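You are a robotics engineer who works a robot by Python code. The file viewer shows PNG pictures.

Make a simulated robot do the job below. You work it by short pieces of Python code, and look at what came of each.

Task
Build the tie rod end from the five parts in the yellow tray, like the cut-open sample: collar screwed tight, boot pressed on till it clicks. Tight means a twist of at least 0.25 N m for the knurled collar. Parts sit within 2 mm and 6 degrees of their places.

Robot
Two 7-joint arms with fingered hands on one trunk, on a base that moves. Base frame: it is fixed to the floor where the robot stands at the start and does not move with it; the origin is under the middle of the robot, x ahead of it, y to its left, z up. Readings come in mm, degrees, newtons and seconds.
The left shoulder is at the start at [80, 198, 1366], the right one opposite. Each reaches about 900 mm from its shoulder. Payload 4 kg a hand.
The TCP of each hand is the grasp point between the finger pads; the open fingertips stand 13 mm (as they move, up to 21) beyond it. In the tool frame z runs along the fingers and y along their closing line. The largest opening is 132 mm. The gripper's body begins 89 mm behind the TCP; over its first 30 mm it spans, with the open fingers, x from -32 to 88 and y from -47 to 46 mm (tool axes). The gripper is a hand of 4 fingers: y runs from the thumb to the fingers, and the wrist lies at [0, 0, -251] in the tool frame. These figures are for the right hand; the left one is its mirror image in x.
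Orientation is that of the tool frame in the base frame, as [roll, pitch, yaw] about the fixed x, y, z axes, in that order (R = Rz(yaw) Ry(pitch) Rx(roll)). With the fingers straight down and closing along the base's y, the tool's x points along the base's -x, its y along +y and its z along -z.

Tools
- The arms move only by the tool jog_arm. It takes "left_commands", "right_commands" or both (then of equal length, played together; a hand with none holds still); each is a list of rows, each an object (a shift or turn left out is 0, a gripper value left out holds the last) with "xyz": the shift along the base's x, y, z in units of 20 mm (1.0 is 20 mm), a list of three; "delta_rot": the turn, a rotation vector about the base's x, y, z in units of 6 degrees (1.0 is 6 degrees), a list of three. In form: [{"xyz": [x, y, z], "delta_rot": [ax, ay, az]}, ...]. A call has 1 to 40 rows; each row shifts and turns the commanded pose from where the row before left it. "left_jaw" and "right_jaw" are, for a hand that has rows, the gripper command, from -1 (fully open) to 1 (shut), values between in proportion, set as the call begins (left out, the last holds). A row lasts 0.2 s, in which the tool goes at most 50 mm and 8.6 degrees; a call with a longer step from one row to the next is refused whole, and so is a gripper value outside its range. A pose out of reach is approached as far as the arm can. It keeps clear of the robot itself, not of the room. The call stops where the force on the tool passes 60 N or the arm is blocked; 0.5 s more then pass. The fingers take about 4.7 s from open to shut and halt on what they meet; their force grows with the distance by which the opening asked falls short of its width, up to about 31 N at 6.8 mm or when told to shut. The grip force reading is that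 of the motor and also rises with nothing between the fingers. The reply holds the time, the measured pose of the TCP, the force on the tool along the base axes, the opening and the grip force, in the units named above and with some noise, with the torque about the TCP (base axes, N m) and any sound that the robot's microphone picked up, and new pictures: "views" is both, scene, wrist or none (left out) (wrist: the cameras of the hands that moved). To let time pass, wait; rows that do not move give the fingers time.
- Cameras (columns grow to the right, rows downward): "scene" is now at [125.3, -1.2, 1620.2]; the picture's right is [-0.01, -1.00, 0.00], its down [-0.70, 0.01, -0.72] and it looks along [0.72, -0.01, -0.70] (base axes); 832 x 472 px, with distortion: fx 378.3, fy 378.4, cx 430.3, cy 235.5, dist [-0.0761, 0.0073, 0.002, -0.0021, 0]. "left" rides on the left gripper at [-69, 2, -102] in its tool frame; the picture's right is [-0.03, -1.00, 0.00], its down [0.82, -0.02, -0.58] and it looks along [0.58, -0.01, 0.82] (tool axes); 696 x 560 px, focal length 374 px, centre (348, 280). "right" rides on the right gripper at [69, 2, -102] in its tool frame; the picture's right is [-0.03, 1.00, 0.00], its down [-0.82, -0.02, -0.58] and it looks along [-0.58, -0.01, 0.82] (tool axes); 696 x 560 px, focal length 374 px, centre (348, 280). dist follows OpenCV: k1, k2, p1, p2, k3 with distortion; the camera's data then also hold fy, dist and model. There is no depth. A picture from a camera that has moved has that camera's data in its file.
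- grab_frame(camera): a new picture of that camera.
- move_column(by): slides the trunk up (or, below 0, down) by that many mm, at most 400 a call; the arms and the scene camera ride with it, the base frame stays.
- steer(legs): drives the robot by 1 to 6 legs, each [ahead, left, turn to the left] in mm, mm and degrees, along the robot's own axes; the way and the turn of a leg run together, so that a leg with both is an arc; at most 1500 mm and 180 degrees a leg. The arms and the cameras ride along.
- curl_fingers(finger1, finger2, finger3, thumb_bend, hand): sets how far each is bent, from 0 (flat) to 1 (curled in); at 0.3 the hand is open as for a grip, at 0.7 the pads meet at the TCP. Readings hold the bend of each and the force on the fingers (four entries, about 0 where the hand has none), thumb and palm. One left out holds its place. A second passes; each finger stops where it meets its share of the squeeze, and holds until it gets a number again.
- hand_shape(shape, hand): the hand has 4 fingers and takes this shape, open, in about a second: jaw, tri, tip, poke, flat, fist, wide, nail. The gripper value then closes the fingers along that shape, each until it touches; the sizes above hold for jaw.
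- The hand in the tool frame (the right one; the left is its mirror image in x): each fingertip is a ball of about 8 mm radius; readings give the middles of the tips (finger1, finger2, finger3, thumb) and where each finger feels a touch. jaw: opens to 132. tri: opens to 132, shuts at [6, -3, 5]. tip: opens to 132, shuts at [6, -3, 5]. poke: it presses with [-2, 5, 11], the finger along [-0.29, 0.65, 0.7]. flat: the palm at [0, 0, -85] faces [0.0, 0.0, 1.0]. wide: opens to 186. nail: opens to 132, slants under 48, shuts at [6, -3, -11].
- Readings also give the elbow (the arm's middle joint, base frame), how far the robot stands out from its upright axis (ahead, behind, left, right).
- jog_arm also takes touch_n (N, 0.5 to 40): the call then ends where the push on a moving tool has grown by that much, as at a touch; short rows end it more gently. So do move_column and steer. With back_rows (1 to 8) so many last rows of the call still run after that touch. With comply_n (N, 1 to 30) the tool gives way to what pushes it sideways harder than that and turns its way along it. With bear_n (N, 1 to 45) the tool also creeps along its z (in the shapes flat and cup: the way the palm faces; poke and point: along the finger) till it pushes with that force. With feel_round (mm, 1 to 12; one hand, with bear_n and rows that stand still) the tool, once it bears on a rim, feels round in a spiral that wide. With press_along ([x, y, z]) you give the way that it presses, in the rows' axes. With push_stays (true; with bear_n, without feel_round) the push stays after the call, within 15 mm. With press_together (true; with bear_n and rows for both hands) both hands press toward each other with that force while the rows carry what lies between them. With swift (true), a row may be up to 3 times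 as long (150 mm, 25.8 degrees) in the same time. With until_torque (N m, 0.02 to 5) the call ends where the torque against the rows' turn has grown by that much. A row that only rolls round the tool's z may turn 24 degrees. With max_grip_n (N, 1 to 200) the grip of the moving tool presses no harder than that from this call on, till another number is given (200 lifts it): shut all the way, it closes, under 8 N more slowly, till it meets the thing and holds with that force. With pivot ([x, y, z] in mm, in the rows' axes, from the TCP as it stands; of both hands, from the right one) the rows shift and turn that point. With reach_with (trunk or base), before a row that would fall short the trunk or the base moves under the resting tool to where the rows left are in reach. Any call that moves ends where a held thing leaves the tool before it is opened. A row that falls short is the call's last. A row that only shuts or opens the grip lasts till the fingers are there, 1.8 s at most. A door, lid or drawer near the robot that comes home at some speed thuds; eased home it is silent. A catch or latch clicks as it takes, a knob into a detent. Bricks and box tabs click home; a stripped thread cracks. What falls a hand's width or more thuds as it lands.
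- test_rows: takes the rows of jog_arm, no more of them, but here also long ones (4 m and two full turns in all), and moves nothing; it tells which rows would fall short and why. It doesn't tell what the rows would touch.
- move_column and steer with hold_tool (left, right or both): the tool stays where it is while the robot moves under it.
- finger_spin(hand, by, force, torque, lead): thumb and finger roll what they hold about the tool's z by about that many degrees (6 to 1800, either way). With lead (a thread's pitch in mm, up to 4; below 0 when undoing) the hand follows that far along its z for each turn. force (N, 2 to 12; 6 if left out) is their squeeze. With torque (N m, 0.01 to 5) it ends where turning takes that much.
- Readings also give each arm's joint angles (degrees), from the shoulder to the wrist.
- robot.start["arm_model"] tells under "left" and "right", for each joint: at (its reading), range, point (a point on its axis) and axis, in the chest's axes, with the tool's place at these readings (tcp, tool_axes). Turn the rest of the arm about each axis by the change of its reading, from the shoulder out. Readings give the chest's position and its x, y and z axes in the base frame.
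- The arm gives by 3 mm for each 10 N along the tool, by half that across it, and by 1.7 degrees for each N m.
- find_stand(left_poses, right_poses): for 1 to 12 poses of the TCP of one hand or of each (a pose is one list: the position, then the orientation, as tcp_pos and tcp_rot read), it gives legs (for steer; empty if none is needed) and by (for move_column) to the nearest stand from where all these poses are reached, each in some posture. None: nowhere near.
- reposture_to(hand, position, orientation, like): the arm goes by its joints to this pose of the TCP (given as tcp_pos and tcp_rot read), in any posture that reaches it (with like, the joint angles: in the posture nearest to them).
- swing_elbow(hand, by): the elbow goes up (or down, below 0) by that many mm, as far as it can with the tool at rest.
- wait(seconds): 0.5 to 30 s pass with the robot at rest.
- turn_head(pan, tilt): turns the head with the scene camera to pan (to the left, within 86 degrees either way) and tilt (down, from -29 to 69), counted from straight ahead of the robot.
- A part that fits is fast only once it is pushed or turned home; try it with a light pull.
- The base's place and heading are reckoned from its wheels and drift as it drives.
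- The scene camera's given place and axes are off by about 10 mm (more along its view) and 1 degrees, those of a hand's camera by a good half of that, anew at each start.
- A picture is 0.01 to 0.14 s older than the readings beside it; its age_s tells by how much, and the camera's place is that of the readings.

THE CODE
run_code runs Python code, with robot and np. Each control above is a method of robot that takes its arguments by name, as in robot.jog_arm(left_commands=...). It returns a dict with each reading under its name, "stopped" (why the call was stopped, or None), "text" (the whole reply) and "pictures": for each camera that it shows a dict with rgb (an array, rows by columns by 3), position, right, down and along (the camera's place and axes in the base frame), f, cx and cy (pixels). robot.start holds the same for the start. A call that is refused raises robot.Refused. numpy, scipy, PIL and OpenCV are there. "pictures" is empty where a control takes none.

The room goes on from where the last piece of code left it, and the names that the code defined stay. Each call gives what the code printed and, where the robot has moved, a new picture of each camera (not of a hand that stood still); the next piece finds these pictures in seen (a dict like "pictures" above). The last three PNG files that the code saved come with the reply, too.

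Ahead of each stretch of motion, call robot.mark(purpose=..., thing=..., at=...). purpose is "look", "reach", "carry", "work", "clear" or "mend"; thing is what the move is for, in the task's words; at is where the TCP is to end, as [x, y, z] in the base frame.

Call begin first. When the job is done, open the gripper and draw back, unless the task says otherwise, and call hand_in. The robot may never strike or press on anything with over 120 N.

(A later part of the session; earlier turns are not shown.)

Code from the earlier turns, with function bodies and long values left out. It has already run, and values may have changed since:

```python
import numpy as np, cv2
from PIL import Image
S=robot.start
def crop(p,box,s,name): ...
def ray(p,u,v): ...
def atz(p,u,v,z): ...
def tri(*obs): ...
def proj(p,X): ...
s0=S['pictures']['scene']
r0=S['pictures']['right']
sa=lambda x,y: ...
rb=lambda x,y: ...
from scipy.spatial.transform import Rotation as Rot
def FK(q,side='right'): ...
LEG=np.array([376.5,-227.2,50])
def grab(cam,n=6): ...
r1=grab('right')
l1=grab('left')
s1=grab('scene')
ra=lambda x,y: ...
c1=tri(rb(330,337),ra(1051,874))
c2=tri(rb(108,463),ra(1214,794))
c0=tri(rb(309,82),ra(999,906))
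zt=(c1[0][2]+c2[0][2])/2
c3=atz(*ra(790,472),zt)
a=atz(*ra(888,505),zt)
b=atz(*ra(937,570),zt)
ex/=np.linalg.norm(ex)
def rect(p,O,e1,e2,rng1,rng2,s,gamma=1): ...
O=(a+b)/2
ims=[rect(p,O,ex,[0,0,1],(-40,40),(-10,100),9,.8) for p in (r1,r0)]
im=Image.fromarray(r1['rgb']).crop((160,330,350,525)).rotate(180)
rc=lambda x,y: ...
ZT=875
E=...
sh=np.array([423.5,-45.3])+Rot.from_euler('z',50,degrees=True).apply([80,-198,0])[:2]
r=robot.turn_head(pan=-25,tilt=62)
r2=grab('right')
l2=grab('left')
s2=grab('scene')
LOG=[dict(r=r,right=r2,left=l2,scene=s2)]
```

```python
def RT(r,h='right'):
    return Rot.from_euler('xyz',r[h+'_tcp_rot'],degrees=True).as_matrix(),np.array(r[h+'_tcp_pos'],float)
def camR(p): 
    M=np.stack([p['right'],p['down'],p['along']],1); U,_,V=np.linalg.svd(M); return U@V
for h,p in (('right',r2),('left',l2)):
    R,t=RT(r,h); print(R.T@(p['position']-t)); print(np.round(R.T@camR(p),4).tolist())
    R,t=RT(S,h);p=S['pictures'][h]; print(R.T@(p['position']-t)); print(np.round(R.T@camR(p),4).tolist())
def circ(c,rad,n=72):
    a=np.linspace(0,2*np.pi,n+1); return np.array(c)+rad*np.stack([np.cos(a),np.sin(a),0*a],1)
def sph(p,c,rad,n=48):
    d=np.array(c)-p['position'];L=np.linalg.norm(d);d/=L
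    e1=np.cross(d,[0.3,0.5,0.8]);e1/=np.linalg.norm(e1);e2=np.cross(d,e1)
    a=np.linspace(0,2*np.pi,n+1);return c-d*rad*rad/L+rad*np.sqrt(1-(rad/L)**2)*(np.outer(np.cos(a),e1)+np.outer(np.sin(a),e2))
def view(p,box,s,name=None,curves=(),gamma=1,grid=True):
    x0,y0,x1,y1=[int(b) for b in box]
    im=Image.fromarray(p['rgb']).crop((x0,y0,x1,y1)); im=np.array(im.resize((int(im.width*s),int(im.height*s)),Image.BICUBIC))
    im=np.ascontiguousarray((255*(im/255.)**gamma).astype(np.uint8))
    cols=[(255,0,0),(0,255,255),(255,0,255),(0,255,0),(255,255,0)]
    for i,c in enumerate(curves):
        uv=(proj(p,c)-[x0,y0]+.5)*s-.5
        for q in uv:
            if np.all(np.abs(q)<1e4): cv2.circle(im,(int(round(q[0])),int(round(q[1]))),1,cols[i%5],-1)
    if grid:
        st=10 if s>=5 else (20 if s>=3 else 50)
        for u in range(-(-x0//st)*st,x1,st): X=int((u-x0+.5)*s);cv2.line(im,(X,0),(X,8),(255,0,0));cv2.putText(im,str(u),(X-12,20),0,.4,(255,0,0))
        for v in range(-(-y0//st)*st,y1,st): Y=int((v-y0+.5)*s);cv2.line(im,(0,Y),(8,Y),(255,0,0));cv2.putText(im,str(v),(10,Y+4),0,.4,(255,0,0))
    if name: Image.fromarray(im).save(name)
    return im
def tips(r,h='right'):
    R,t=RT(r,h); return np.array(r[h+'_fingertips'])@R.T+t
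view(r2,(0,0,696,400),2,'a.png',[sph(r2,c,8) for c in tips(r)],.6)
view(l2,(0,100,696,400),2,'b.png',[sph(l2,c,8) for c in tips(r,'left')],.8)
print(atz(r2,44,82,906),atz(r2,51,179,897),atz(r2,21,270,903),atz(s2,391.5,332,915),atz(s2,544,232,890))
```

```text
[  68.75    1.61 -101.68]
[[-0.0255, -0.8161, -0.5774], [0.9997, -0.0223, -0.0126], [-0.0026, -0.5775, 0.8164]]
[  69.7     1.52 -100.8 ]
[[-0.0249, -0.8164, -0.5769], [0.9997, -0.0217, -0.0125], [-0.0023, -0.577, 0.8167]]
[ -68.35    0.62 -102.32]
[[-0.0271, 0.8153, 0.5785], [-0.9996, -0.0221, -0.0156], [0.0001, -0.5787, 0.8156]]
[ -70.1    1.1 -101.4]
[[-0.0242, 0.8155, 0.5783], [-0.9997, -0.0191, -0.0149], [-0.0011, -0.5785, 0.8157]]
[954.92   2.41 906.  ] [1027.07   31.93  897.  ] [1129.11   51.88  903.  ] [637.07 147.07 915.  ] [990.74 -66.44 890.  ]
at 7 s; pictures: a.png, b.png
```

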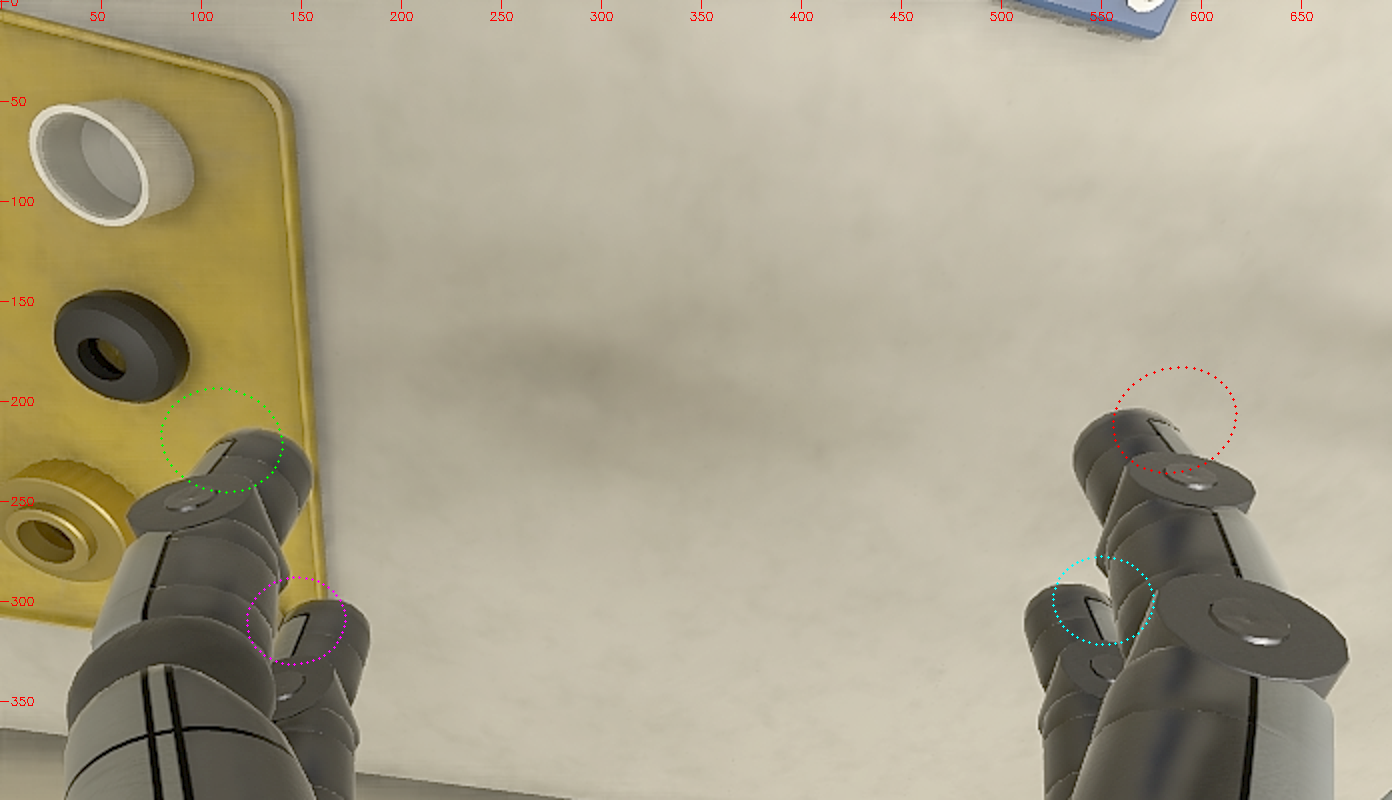

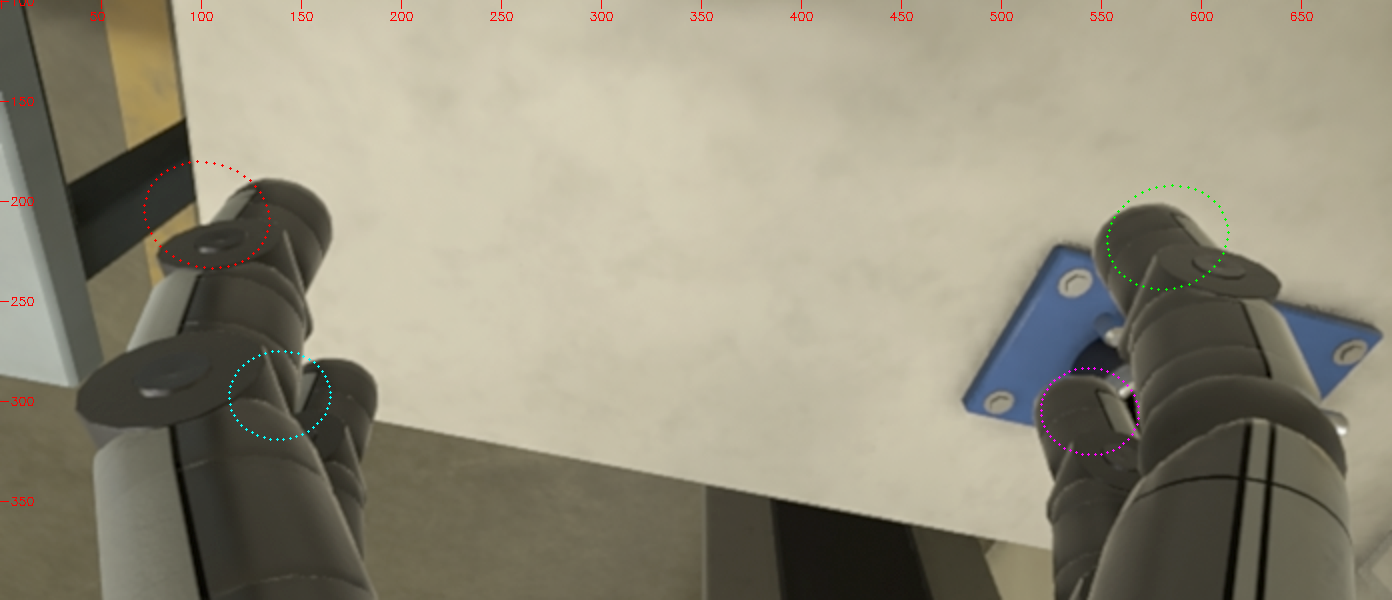

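```python
from scipy.optimize import least_squares
from scipy.ndimage import map_coordinates, gaussian_filter
def radial(p,c,r0_,r1_,angs,sign=1):
    g=gaussian_filter(p['rgb'].astype(float).mean(2),.7);out=[]
    for a in np.radians(angs):
        t=np.arange(r0_,r1_,.1);v=map_coordinates(g,[c[1]+t*np.sin(a),c[0]+t*np.cos(a)],order=3)
        k=np.argmax(sign*np.gradient(v));out.append([c[0]+t[k]*np.cos(a),c[1]+t[k]*np.sin(a)])
    return np.array(out)
NOM={'right':(np.array([69.2,1.6,-101.5]),Rot.from_matrix([[-0.0252,-0.8162,-0.5772],[0.9997,-0.022,-0.0126],[-0.0025,-0.5773,0.8165]]).as_matrix()),
     'left':(np.array([-69.2,1.6,-101.5]),Rot.from_matrix([[-0.0252,0.8162,0.5772],[-0.9997,-0.021,-0.0145],[0,-0.5773,0.8165]]).as_matrix())}
def toolcam(h,x):
    t,R=NOM[h];R=R@Rot.from_rotvec(np.radians(x[3:6])).as_matrix()
    return dict(position=t+x[:3],right=R[:,0],down=R[:,1],along=R[:,2],f=373.9,cx=348.-.5,cy=280.-.5)
def rays(p,uv):
    uv=np.atleast_2d(uv)
    d=np.array(p['along'])+np.outer((uv[:,0]-p['cx'])/p['f'],p['right'])+np.outer((uv[:,1]-p['cy'])/p['f'],p['down'])
    return d/np.linalg.norm(d,axis=1)[:,None]
def sphres(p,uv,c,rad):
    d=rays(p,uv);w=np.array(c)-p['position'];return np.linalg.norm(np.cross(d,w),axis=1)-rad
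L_=np.arange(165,275,8);R_=np.arange(-95,15,8)
TIP={'right':[([18,74,5],radial(r2,(565,230),18,36,L_)),([-18,74,5],radial(r2,(535,313),15,30,L_)),([-18,-74,5],radial(r2,(162,321),15,30,R_)),([18,-74,5],radial(r2,(127,239),18,36,R_))],
'left':[([-18,74,5],radial(l2,(137,215),18,36,R_)),([18,74,5],radial(l2,(166,300),15,30,R_)),([18,-74,5],radial(l2,(540,309),15,30,L_)),([-18,-74,5],radial(l2,(577,228),18,36,L_))]}
CAL={}
for h in TIP:
  for fix in (1,0):
    def f(x):
        p=toolcam(h,x);return np.concatenate([sphres(p,uv,c,x[6])/.5 for c,uv in TIP[h]]+[x[:3]/6,x[3:6]/.6,[(x[6]-8)*(100 if fix else 1)]])
    s=least_squares(f,[0,0,0,0,0,0,8],loss='soft_l1');print(h,s.x,np.std(s.fun[:-7])*.5,[np.mean(sphres(toolcam(h,s.x),uv,c,s.x[6])).round(2) for c,uv in TIP[h]]);CAL[h]=s.x[:6]
print(robot.grab_frame(camera='right').keys())
def cam(e,h='right',x=None):
    p=e[h];R,t=RT(e['r'],h);tn,Rn=NOM[h]
    R2=camR(p)@Rn.T;Rm=Rot.from_matrix([R,R2]).mean().as_matrix();t2=p['position']-Rm@tn;tm=(t+t2)/2
    c=toolcam(h,CAL[h] if x is None else x)
    for k in ('right','down','along'): c[k]=Rm@c[k]
    c['position']=Rm@c['position']+tm;c['rgb']=p['rgb'];c['R']=Rm;c['t']=tm;return c
c2=cam(LOG[0]);cl=cam(LOG[0],'left')
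view(c2,(0,0,696,400),2,'a.png',[sph(c2,c,8) for c in tips(r)],.6)
print(atz(c2,44,82,906),atz(c2,51,179,897),atz(c2,21,270,903))
```

```text
right [ 8.51  0.55 -8.19  0.77  0.04 -0.06  8.  ] 0.2418610746924494 [np.float64(0.01), np.float64(0.04), np.float64(0.01), np.float64(0.01)]
right [ 8.76  0.51 -7.04  0.56  0.05 -0.05  8.41] 0.23255362011598177 [np.float64(-0.01), np.float64(0.0), np.float64(-0.03), np.float64(-0.0)]
left [ -3.63   2.85 -10.71   1.06  -0.16  -0.23   8.  ] 0.40729572405526854 [np.float64(0.03), np.float64(-0.0), np.float64(0.08), np.float64(0.08)]
left [-3.88  2.86 -9.85  0.9  -0.16 -0.22  8.3 ] 0.40274102401775674 [np.float64(0.02), np.float64(-0.02), np.float64(0.05), np.float64(0.07)]
dict_keys(['stopped', 'text', 'taken', 'pictures'])
[950.95  -8.08 906.  ] [1023.97   22.53  897.  ] [1127.3   43.3  903. ]
at 7 s; pictures: a.png
```

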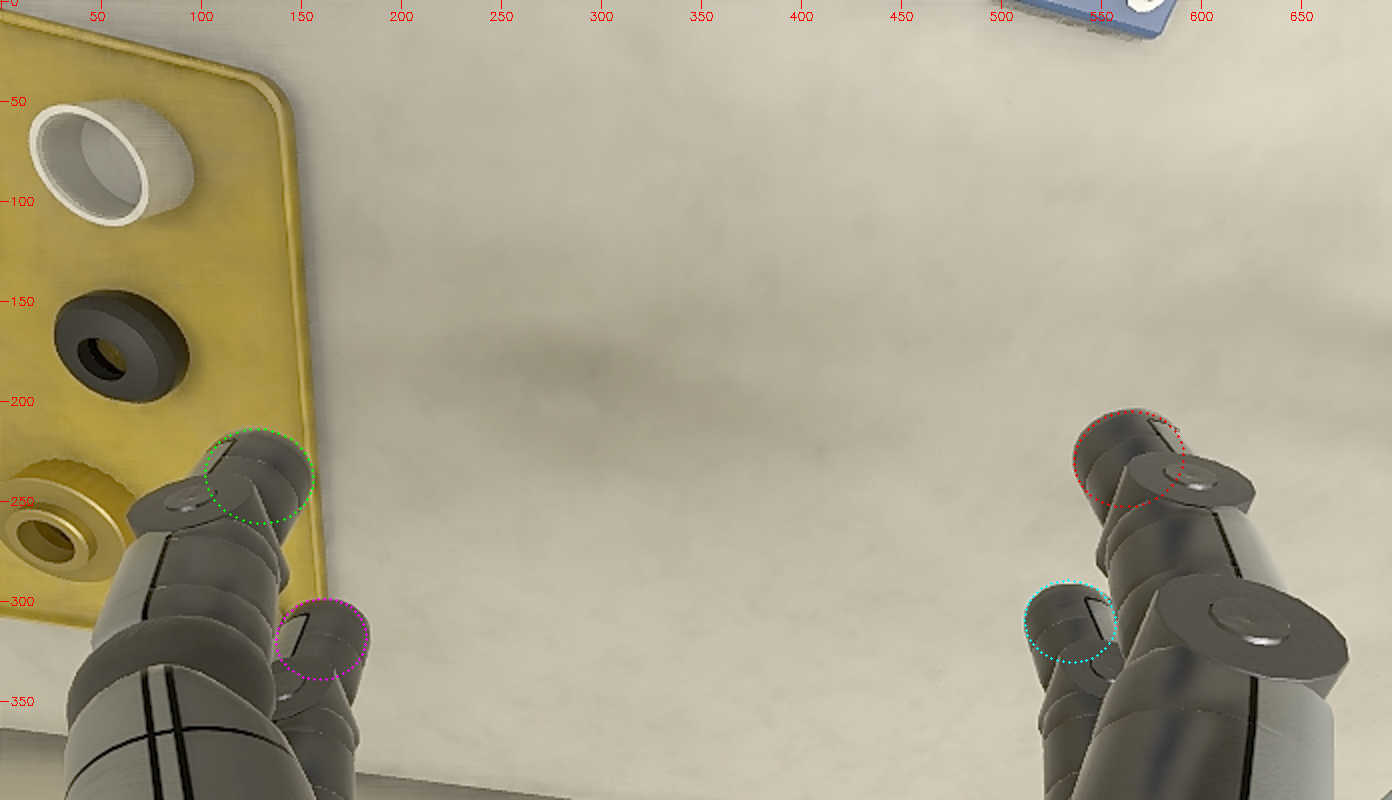

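```python
last=r
def Rdown(head): return Rot.from_euler('xyz',[180,0,180+head],degrees=True)
def rows_to(h,pos,R=None,n=None,via=(),vmax=38,wmax=7.5,start=None):
    R0,t0=RT(last,h)
    if start is not None: t0=np.array(start,float)
    pts=np.array([t0]+[np.array(v,float) for v in via]+[np.array(pos,float)])
    for _ in range(4 if len(via) else 0):
        q=[pts[0]]
        for a,b in zip(pts[:-1],pts[1:]): q+=[.75*a+.25*b,.25*a+.75*b]
        pts=np.array(q+[pts[-1]])
    sl=np.r_[0,np.cumsum(np.linalg.norm(np.diff(pts,axis=0),axis=1))]
    rv=np.zeros(3) if R is None else np.degrees((R*Rot.from_matrix(R0).inv()).as_rotvec())
    if n is None: n=int(max(2,np.ceil(1.5*sl[-1]/vmax),np.ceil(1.5*np.linalg.norm(rv)/wmax)))
    u=np.linspace(0,1,n+1);s=3*u**2-2*u**3
    Pp=np.stack([np.interp(s*sl[-1],sl,pts[:,i]) for i in range(3)],1)
    return [{'xyz':[float(a) for a in (Pp[i+1]-Pp[i])/20],'delta_rot':[float(a) for a in rv*(s[i+1]-s[i])/6]} for i in range(n)]
def rep(r):
    print('t',r['clock'],'stop',r['stopped'],'| pos',r['right_tcp_pos'],r['right_tcp_rot'],'F',r['right_ft_force'],'T',r['right_wrist_torque'],'w',r['right_grip_width'],'g',r['right_gripper_force'])
    print('  ff',r['right_finger forces'],'tips',r['right_fingertips'],'q',r['right_joint angles'])
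    for l in r['text'].split('\n'):
        if l.split(':')[0] not in S: print('  >>',l)
def jog(**k):
    global last
    last=robot.jog_arm(**k);rep(last);return last
def snap(cams=('right','left')):
    e=dict(r=last)
    for c in cams: e[c]=grab(c,5)
    LOG.append(e);print('log',len(LOG)-1);return e
H=np.array([655.,130,915])
dl=np.array([np.cos(np.radians(104)),np.sin(np.radians(104)),0])
RL=Rot.from_rotvec(np.radians(30)*np.cross([0,0,1],dl))*Rdown(104)
print(RL.as_matrix())
PL=H+168*dl;PL[2]=1008
HD=-10
lr=rows_to('left',PL,RL,n=12);rr=rows_to('right',[953,-3,965],Rdown(HD),n=12,via=[[945,10,1050]])
t=robot.test_rows(left_commands=lr,right_commands=rr);print(t['text'])
if t['text'].startswith('every'):
    robot.mark(purpose='reach',thing='white bearing cup',at=[953,-3,904])
    jog(left_commands=lr,right_commands=rr,right_jaw=0.24)
    print(last['left_tcp_pos'],last['left_tcp_rot'])
    e=snap()
```

```text
[[ 0.21 -0.97  0.12]
 [-0.84 -0.24 -0.49]
 [ 0.5   0.   -0.87]]
every row is in reach
left fingertips at the last pose, as now bent (base frame): [[538.0, 287.0, 995.0], [546.0, 257.0, 1013.0], [690.0, 292.0, 1013.0], [682.0, 323.0, 996.0]]
right fingertips at the last pose, as now bent (base frame): [[947.0, 72.0, 961.0], [983.0, 66.0, 961.0], [957.0, -80.0, 961.0], [922.0, -74.0, 961.0]]
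t 10.7 stop None | pos [951.9, -4.2, 966.0] [179.8, 0.1, 169.9] F [-0.5, 0.9, 0.1] T [-0.03, -0.02, 0.01] w 49.6 g 0.0
  ff [0.0, 0.0, 0.1, 0.1, 0.0, 0.0] tips [[18.3, 32.9, 4.8], [-18.3, 33.5, 4.5], [-17.7, -33.4, 5.3], [18.6, -32.2, 5.5]] q [30.5, -30.1, 67.2, 69.9, 129.2, 135.8, 67.8]
  >> left joints allow a turn about the tool's z of: [90.0, -260.0]
  >> right joints allow a turn about the tool's z of: [120.0, -220.0]
[612.3, 292.6, 1009.6] [179.9, -30.0, -75.8]
log 1
at 11 s; pictures: scene, right, left
```

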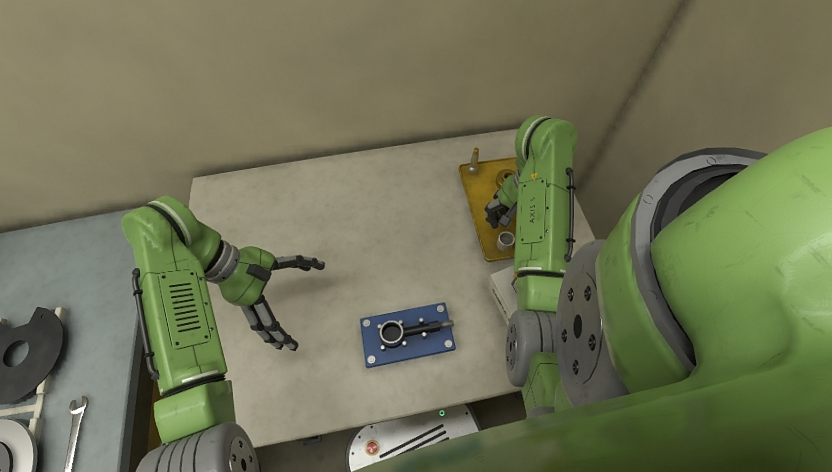

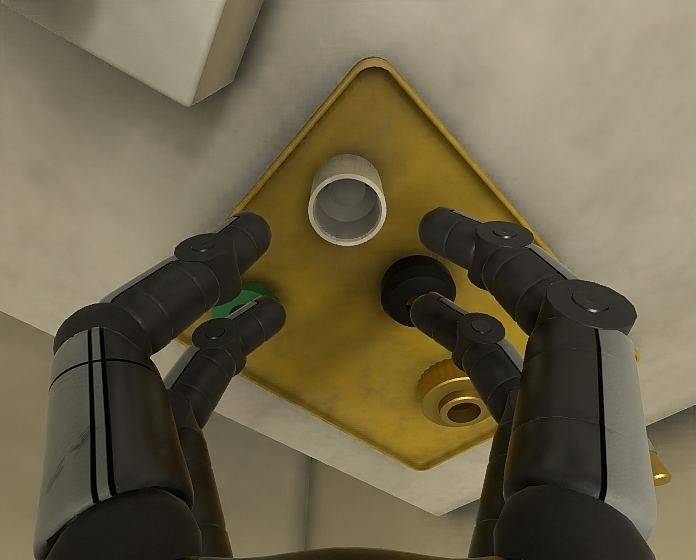

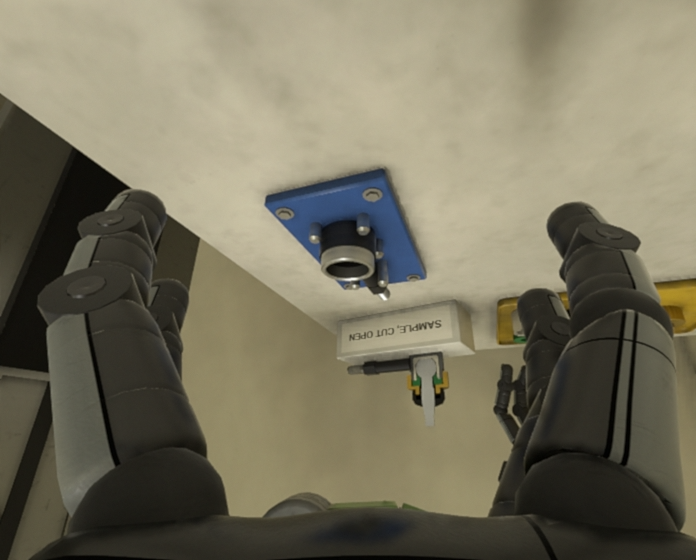

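```python
e=LOG[1];c3=cam(e)
view(c3,(180,130,530,360),4,'a.png',[sph(c3,c,8) for c in tips(e['r'])],.6)
view(c2,(0,30,130,320),4,'b.png',[],.8)
cl=cam(e,'left');view(cl,(250,160,490,440),4,'c.png',[],.8)
for x in (np.zeros(6),CAL['right']):
    a,b=cam(LOG[0],x=x),cam(LOG[1],x=x)
    print(tri((a,44,82),(b,347,209.5)),tri((a,21,270),(b,463.5,412)))
```

```text
(array([967.88,  -6.62, 883.19]), [0.9686031899957676, 0.9686031899958393]) (array([1147.87,   48.61,  889.36]), [1.4501601202649852, 1.4501601202652814])
(array([942.24,  -1.95, 921.05]), [0.4661250579128206, 0.46612505791280406]) (array([1111.75,   46.38,  914.49]), [1.14797960253434, 1.1479796025345594])
at 11 s; pictures: a.png, b.png, c.png
```

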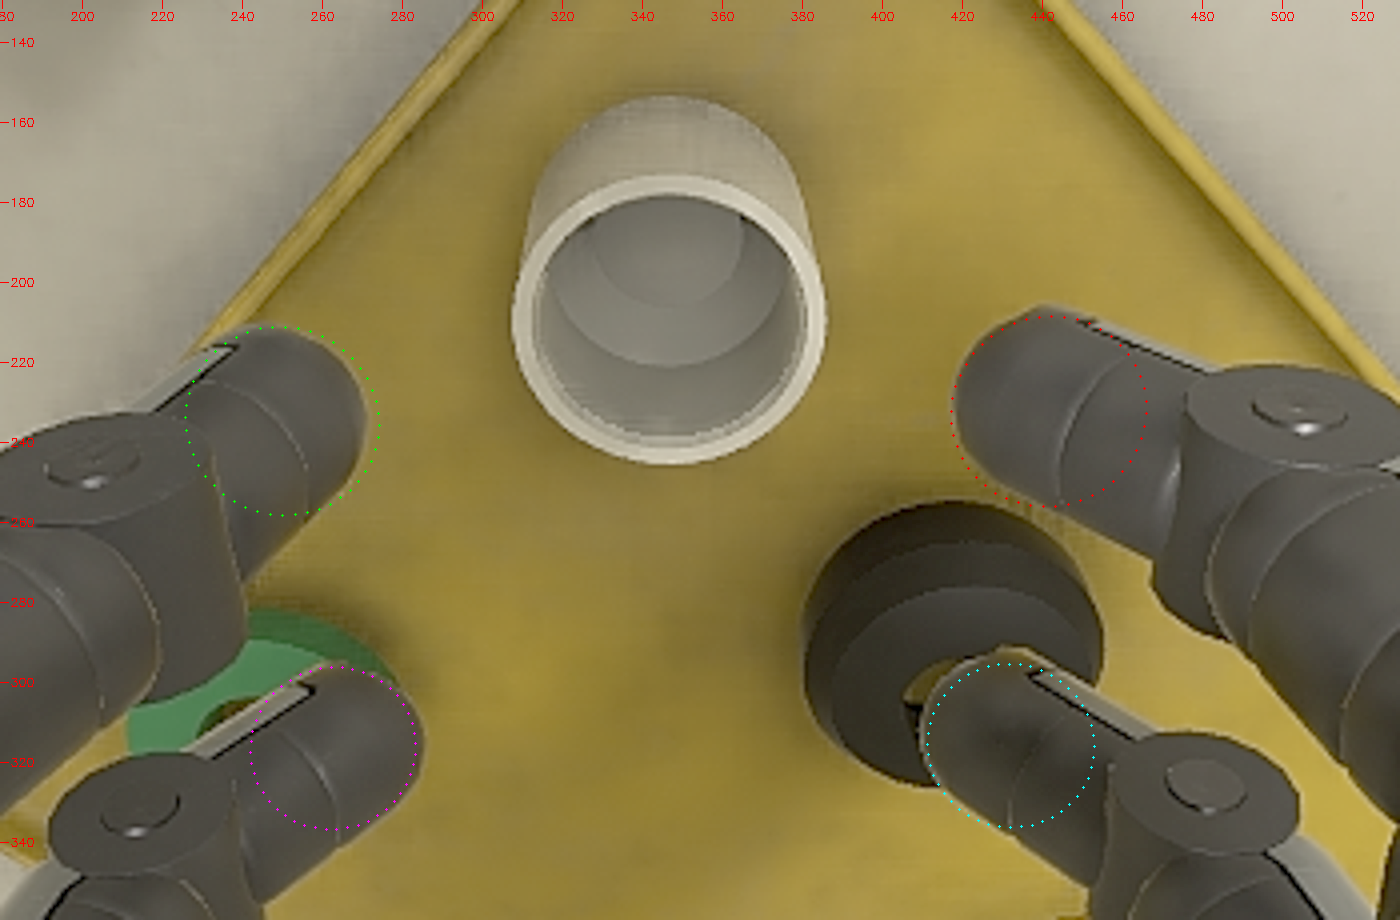

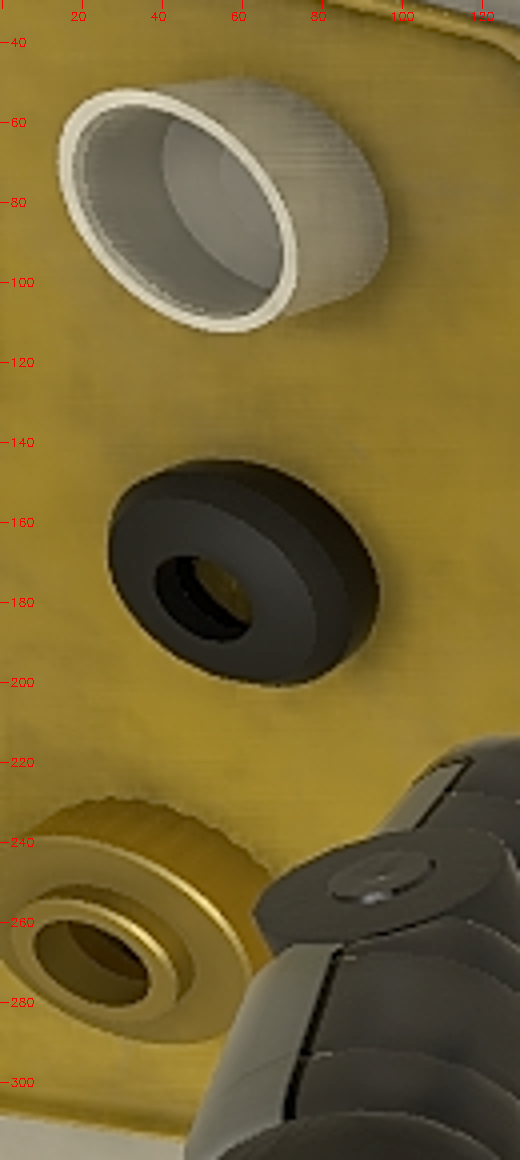

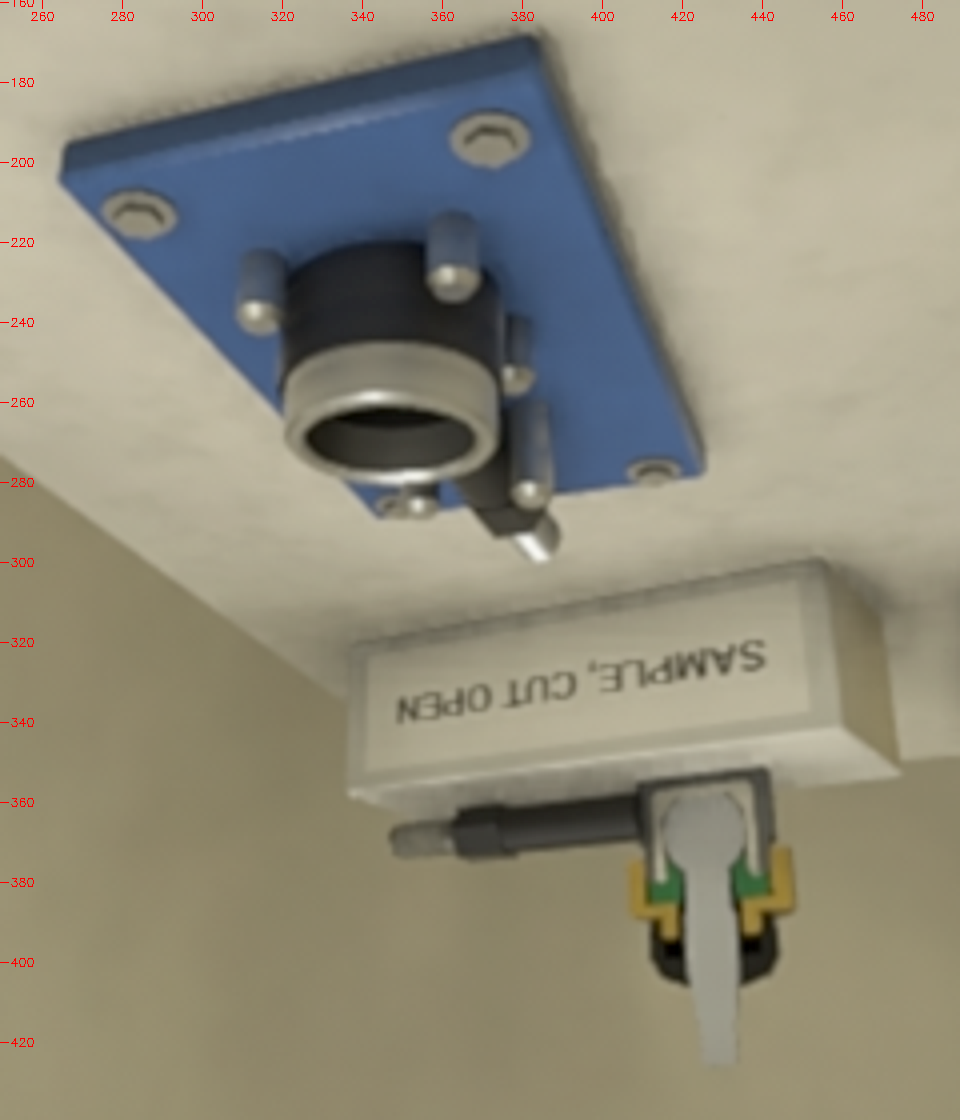

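```python
LOG[1]['scene']=s3=grab('scene')
view(s3,(350,135,560,375),5,'a.png',[],.8)
Image.fromarray(np.vstack([view(r1,(370,100,640,270),4,None,[],.8),view(l1,(426,0,696,160),4,None,[],.8)])).save('b.png')
Image.fromarray(np.vstack([view(l2,(460,210,696,330),5,None,[],.8),view(s1,(330,340,566,430),5,None,[],.8)])).save('c.png')
```

```text
at 11 s; pictures: a.png, b.png, c.png
```

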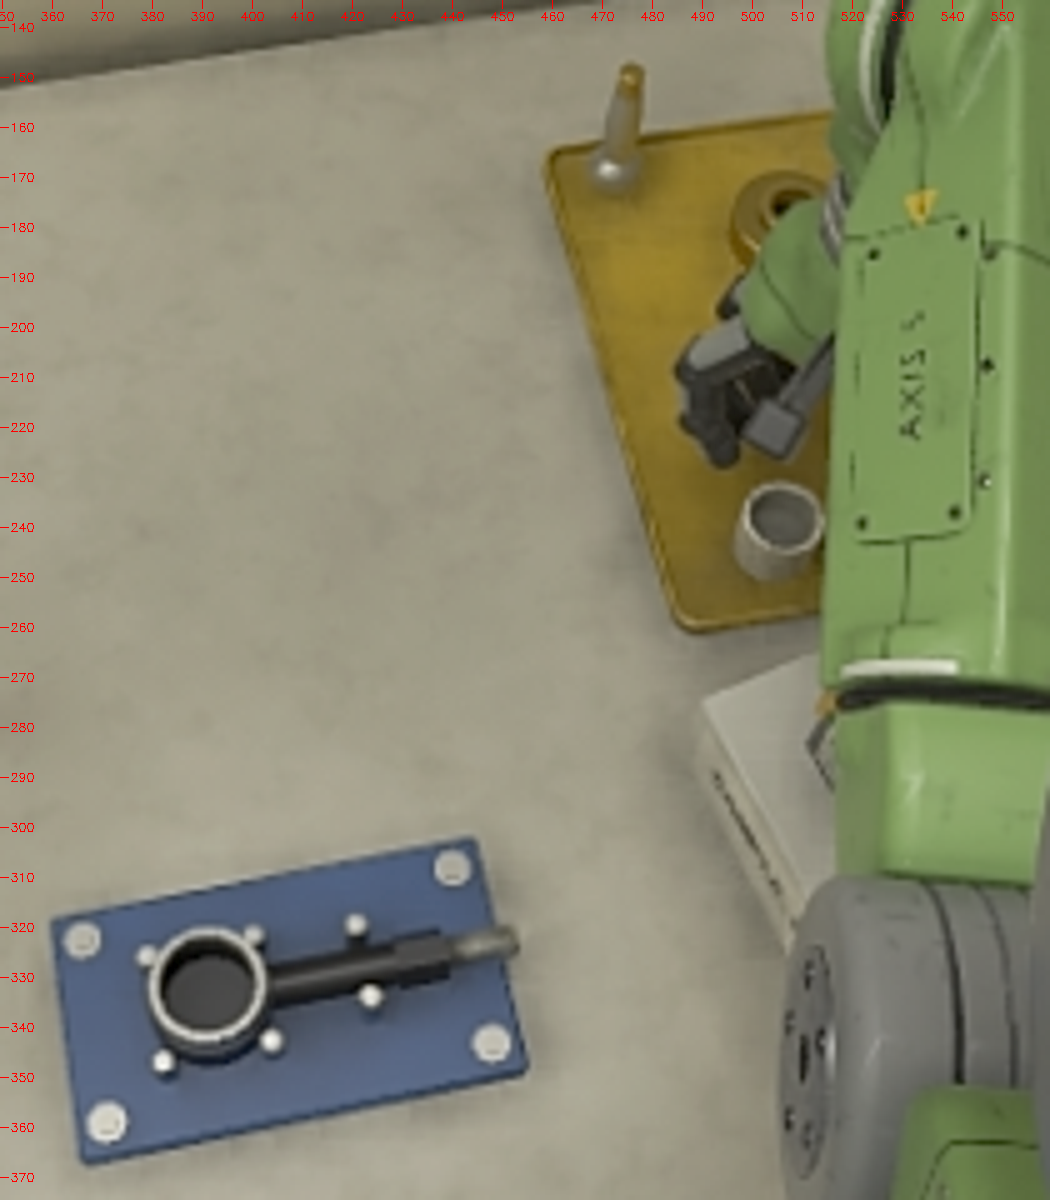

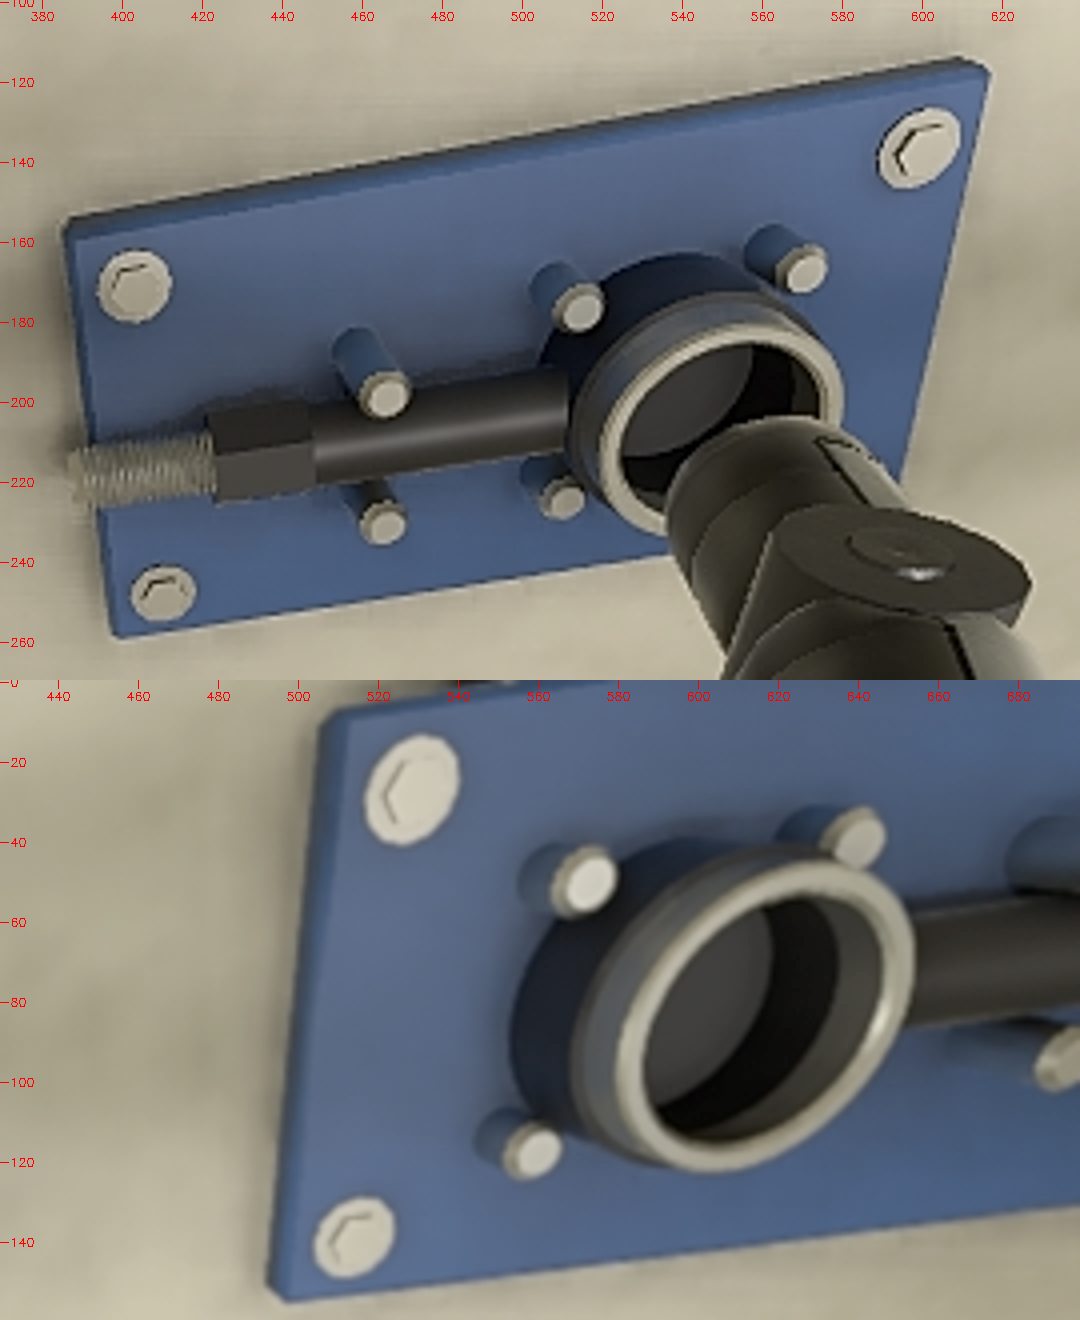

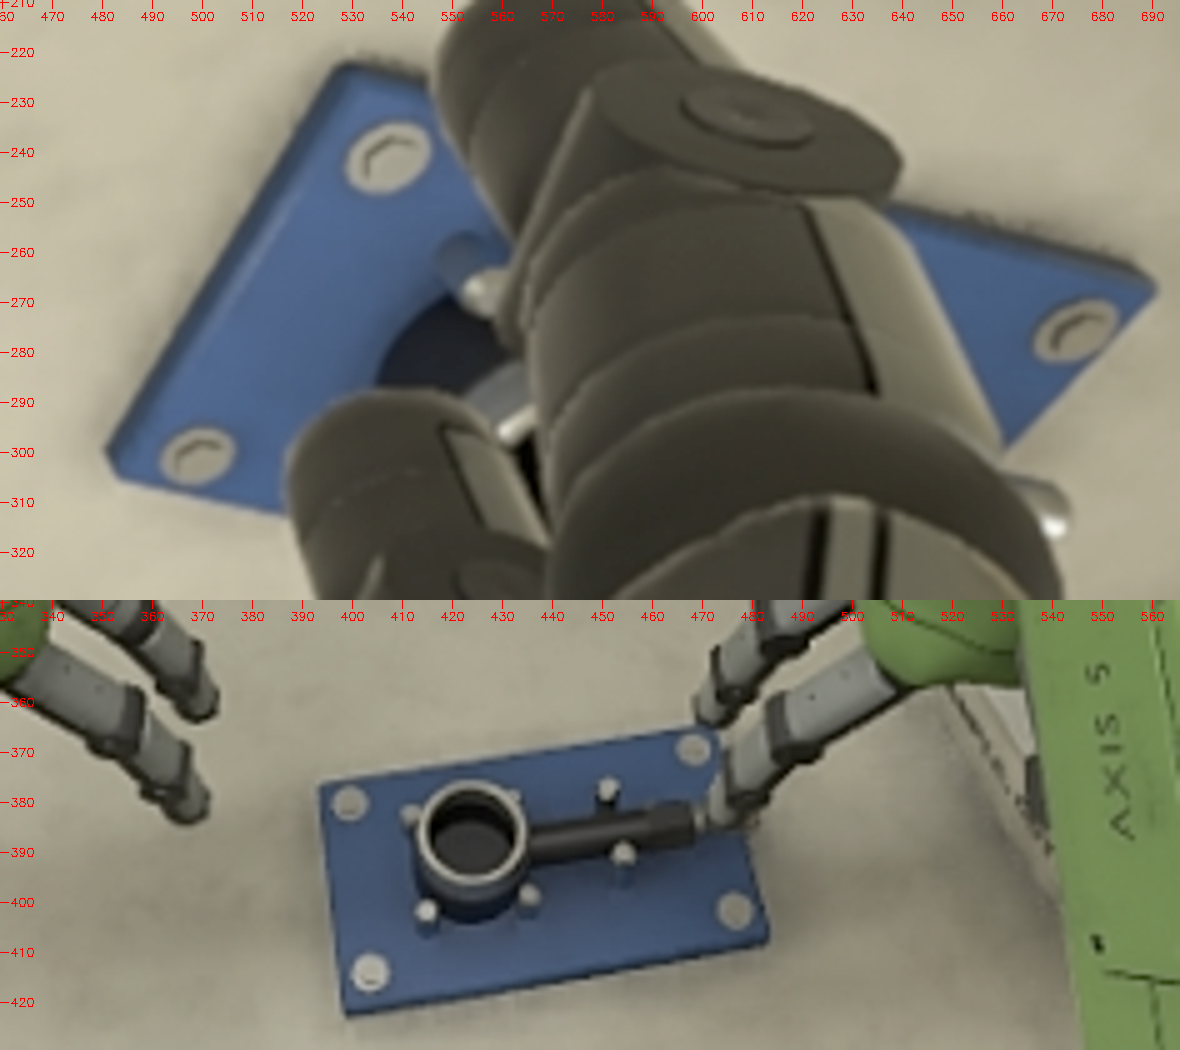

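```python
def px(x0,y0,s,d,oy=0): return {k:(x0+v[0]/s-.5,y0+(v[1]-oy)/s-.5) for k,v in d.items()}
def via(fn,d): return {k:fn(*v)[1:] for k,v in d.items()}
def nomcam(e,h):
    c=cam(e,h,np.zeros(6)); return c
def half(p):
    q=dict(p);q['cx']=p['cx']-.5;q['cy']=p['cy']-.5;R=camR(p);q['right'],q['down'],q['along']=R.T;return q
V=[('scene',2,half(s3),{**px(350,135,5,dict(A=(83,940),B=(107,1122),C=(452,867),D=(492,1043),H=(208,985),cup=(783,518),T3=(702,705),ball=(614,168),top=(631,72),collar=(791,205))),'green':(544,232)}),
('right',1,half(r1),{**px(370,100,4,dict(B=(919,148),D=(135,286),C=(163,592),H=(722,428))),**via(rc,dict(cup=(524,895),boot=(488,677),collar=(545,393),green=(981,869),ball=(171,380),top=(189,45))),**via(ra,dict(T1=(1051,874),T2=(1214,794),T3=(790,472),B1=(999,906)))}),
('left',1,half(l1),px(426,0,4,dict(A=(412,789),B=(354,1237),H=(765,1015)),680)),
('left',2,nomcam(LOG[0],'left'),px(460,210,5,dict(A=(388,157),B=(197,456),C=(1076,331)))),
('scene',1,half(s1),px(330,340,5,dict(A=(350,803),B=(370,973),C=(693,749),D=(734,911),H=(472,832)),600)),
('left',2,nomcam(LOG[1],'left'),px(250,160,4,dict(A=(490,138),B=(139,214),C=(653,472),H=(391,438),T1=(348,796),T3=(841,727),T4=(902,773),B1=(349,645)))),
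('right',2,nomcam(LOG[0],'right'),dict(cup=(44,82),collar=(22.3,269.5),boot=(50.5,179))),
('right',2,nomcam(LOG[1],'right'),dict(cup=(346.8,209.4),collar=(463.5,412),T4=(190,106),top=(662,479))),
('scene',0,half(s0),via(sa,dict(A=(79,783),B=(155,893),C=(355,636),D=(437,732),H=(200,742),cup=(501,341),T1=(780,622),T2=(863,548),T3=(495,447),green=(624,290),collar=(419,170),boot=(451,270),ball=(278,194),top=(268,97),B1=(773,695)))),
('right',0,half(r0),via(rb,dict(T1=(330,337),T2=(108,463),B1=(309,82),green=(480,715))))]
def corr(p,h,x,n=np.zeros(6),st=np.zeros(3)):
    R=camR(p);q=dict(p)
    t=p['position']+(R@NOM[h][1].T@x[:3] if h!='scene' else R@x[:3])+n[:3]
    R=R@Rot.from_rotvec(np.radians(x[3:6]+n[3:])).as_matrix()
    Z=Rot.from_euler('z',st[2],degrees=True).as_matrix();c0=np.array([200,-50,0])
    q['position']=Z@(t-c0)+c0+[st[0],st[1],0];q['right'],q['down'],q['along']=(Z@R).T;return q
rr3=LOG[1]['right']
TIP['right']+=[([18,33,5],radial(rr3,(441,232),18,32,np.arange(115,240,8))),([-18,-33,5],radial(rr3,(263,316),15,28,np.arange(-20,50,8))),([18,-33,5],radial(rr3,(247,235),18,32,np.arange(-60,45,8)))]
def BA():
    names=sorted({k for v in V for k in v[3] if sum(k in w[3] for w in V)>1})
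    X0=[tri(*[(v[2],*v[3][k]) for v in V if k in v[3]])[0] for k in names]
    nv=len(V)
    def un(x): return dict(right=x[:6],left=x[6:12],scene=x[12:18]),[x[18:21],x[21:24],np.zeros(3)],x[24],x[25:25+6*nv].reshape(nv,6),dict(zip(names,x[25+6*nv:].reshape(-1,3)))
    def f(x,pr=False):
        C,st,rad,N,X=un(x);o=[]
        for i,(h,s,p,ob) in enumerate(V):
            ks=[k for k in ob if k in X];d=proj(corr(p,h,C[h],N[i],st[s]),np.array([X[k] for k in ks]))-np.array([ob[k] for k in ks])
            o.append(d.ravel()/(.5 if h=='scene' else .8))
            if pr: print(h,s,{k:round(float(np.linalg.norm(a)),1) for k,a in zip(ks,d)},N[i])
        for h in TIP:
            p=toolcam(h,C[h]);o+=[sphres(p,uv,c,rad)/.9 for c,uv in TIP[h]]+[C[h][:3]/7,C[h][3:]/.6]
        o+=[C['scene'][:3]/15,C['scene'][3:]/1.,st[0]/[8,8,1],st[1]/[5,5,.6],[(rad-8)/.5],(N/[.7,.7,.7,.12,.12,.12]).ravel()]
        zs=np.array([X[k][2] for k in 'ABCD']);o+=[(zs-zs.mean())/.2,(X['top']-X['ball'])[:2]/.5]
        return np.concatenate(o)
    x0=np.r_[CAL['right'],CAL['left'],np.zeros(12),8,np.zeros(6*nv),np.ravel(X0)]
    s=least_squares(f,x0,loss='soft_l1',max_nfev=40);f(s.x,True)
    sd=np.sqrt(np.diag(np.linalg.inv(s.jac.T@s.jac)))
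    C,st,rad,N,X=un(s.x);Cs,_,_,_,Xs=un(sd)
    print(C,Cs,st,rad)
    for k in X: print(k,X[k],Xs[k])
    return C,X
C,X=BA()
```

```text
scene 2 {'A': 0.1, 'B': 0.3, 'C': 0.3, 'D': 0.2, 'H': 0.2, 'cup': 0.1, 'T3': 0.4, 'ball': 0.5, 'top': 0.2, 'collar': 0.5, 'green': 0.3} [ 0.06  0.07 -0.08  0.   -0.01 -0.  ]
right 1 {'B': 0.6, 'D': 0.2, 'C': 0.2, 'H': 1.6, 'cup': 0.1, 'boot': 0.3, 'collar': 0.1, 'green': 0.6, 'ball': 0.4, 'top': 0.3, 'T1': 0.3, 'T2': 0.2, 'T3': 0.7, 'B1': 0.8} [ 0.08  0.05 -0.11  0.03  0.05  0.07]
left 1 {'A': 0.3, 'B': 0.7, 'H': 1.1} [-0.11  0.02 -0.15  0.01 -0.03  0.01]
left 2 {'A': 0.1, 'B': 0.1, 'C': 0.1} [-0.2  -0.02  0.02 -0.02 -0.03  0.02]
scene 1 {'A': 0.2, 'B': 0.2, 'C': 0.0, 'D': 0.2, 'H': 0.1} [ 0.01 -0.03 -0.02 -0.01  0.   -0.02]
left 2 {'A': 0.0, 'B': 0.2, 'C': 0.2, 'H': 0.2, 'T1': 0.4, 'T3': 0.7, 'T4': 0.5, 'B1': 1.4} [ 0.22  0.07  0.07 -0.03  0.07 -0.01]
right 2 {'cup': 0.2, 'collar': 0.3, 'boot': 1.2} [ 0.02  0.02  0.13 -0.02 -0.01 -0.02]
right 2 {'cup': 0.2, 'collar': 0.4, 'T4': 0.1, 'top': 0.1} [-0.06  0.11 -0.09  0.01 -0.06 -0.02]
scene 0 {'A': 0.2, 'B': 0.1, 'C': 0.1, 'D': 0.3, 'H': 0.2, 'cup': 0.4, 'T1': 0.6, 'T2': 0.3, 'T3': 0.7, 'green': 0.3, 'collar': 0.3, 'boot': 0.6, 'ball': 0.1, 'top': 0.3, 'B1': 0.5} [-0.11 -0.01  0.09  0.01  0.01  0.02]
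right 0 {'T1': 0.3, 'T2': 0.5, 'B1': 1.4, 'green': 0.5} [ 0.08  0.02  0.15 -0.08  0.01 -0.  ]
{'right': array([ 9.6 , -0.22, -7.01,  0.07,  0.31,  0.06]), 'left': array([-5.61,  3.58, -9.23,  0.01,  0.05, -0.16]), 'scene': array([ 3.26, -5.42, -4.03,  0.58,  0.86, -0.46])} {'right': array([0.5 , 0.53, 0.58, 0.19, 0.19, 0.12]), 'left': array([0.54, 0.61, 0.57, 0.21, 0.18, 0.13]), 'scene': array([4.86, 4.15, 2.43, 0.26, 0.32, 0.19])} [array([-2.84,  0.65, -0.16]), array([-0.9 ,  2.59, -0.17]), array([0., 0., 0.])] 7.98460827460043
A [653.33 195.18 893.77] [0.76 0.99 1.1 ]
B [593.54 151.93 893.76] [0.78 1.13 1.09]
B1 [ 711.57 -139.07  881.8 ] [1.49 1.48 2.21]
C [743.41  70.39 893.75] [0.91 1.01 1.1 ]
D [683.49  27.39 893.75] [0.98 1.08 1.11]
H [651.76 134.81 927.56] [0.81 1.09 1.08]
T1 [ 710.22 -137.73  940.12] [1.3  1.26 1.66]
T2 [ 760.67 -183.39  939.21] [1.8  1.5  2.04]
T3 [835.53   1.   938.47] [1.4  1.14 1.56]
T4 [888.16 -44.36 938.53] [0.82 1.19 2.03]
ball [1112.19  139.78  896.35] [2.63 1.42 2.4 ]
boot [1018.72   27.17  905.99] [3.5  1.08 2.97]
collar [1116.8    47.92  912.02] [3.1  1.07 2.45]
cup [946.13  -2.59 914.7 ] [1.25 0.85 1.86]
green [1007.88  -78.53  900.41] [3.36 1.31 2.92]
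top [1112.12  139.83  971.4 ] [2.58 1.4  1.66]
at 11 s; pictures: none, as the robot has not moved
```

```python
CAL['right']=C['right'];CAL['left']=C['left']
jog(right_commands=rows_to('right',[946.1,-2.6,912.5],Rdown(HD),n=5))
Z=lambda n:[{'xyz':[0,0,0]}]*n
jog(right_commands=Z(2),right_jaw=1,max_grip_n=8)
e=snap()
```

```text
t 12.0 stop None | pos [945.4, -2.9, 912.7] [-180.0, 0.1, 170.0] F [0.4, 0.0, 0.1] T [-0.02, 0.0, 0.0] w 49.6 g 0.0
  ff [0.1, 0.0, 0.0, 0.0, 0.0, 0.0] tips [[18.3, 32.9, 4.8], [-18.3, 33.5, 4.5], [-17.7, -33.4, 5.3], [18.6, -32.2, 5.5]] q [29.9, -27.2, 56.8, 71.0, 136.0, 125.4, 75.1]
  >> right joints allow a turn about the tool's z of: [100.0, -260.0]
t 14.0 stop None | pos [945.2, -3.4, 911.4] [-180.0, 0.1, 170.0] F [0.9, 0.0, -0.9] T [0.07, -0.04, 0.0] w 14.7 g 7.6
  ff [7.8, 6.0, 7.6, 0.1, 6.5, 0.0] tips [[18.3, 13.8, 5.2], [-18.4, 14.9, 4.5], [-18.0, -13.0, 5.4], [18.6, -13.1, 4.3]] q [29.9, -27.2, 56.7, 71.1, 136.1, 125.2, 75.3]
  >> left_mean force: [0.01, 0.11, 0.04]
  >> right_mean force: [-0.28, -0.1, 0.12]
  >> right_touch: [[14.2, 10.9, 5.0], [-14.6, 10.3, 4.7], [-14.2, -10.6, 4.8], [15.1, -8.7, 3.7]]
  >> right joints allow a turn about the tool's z of: [100.0, -260.0]
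log 2
at 14 s; pictures: scene, right
```

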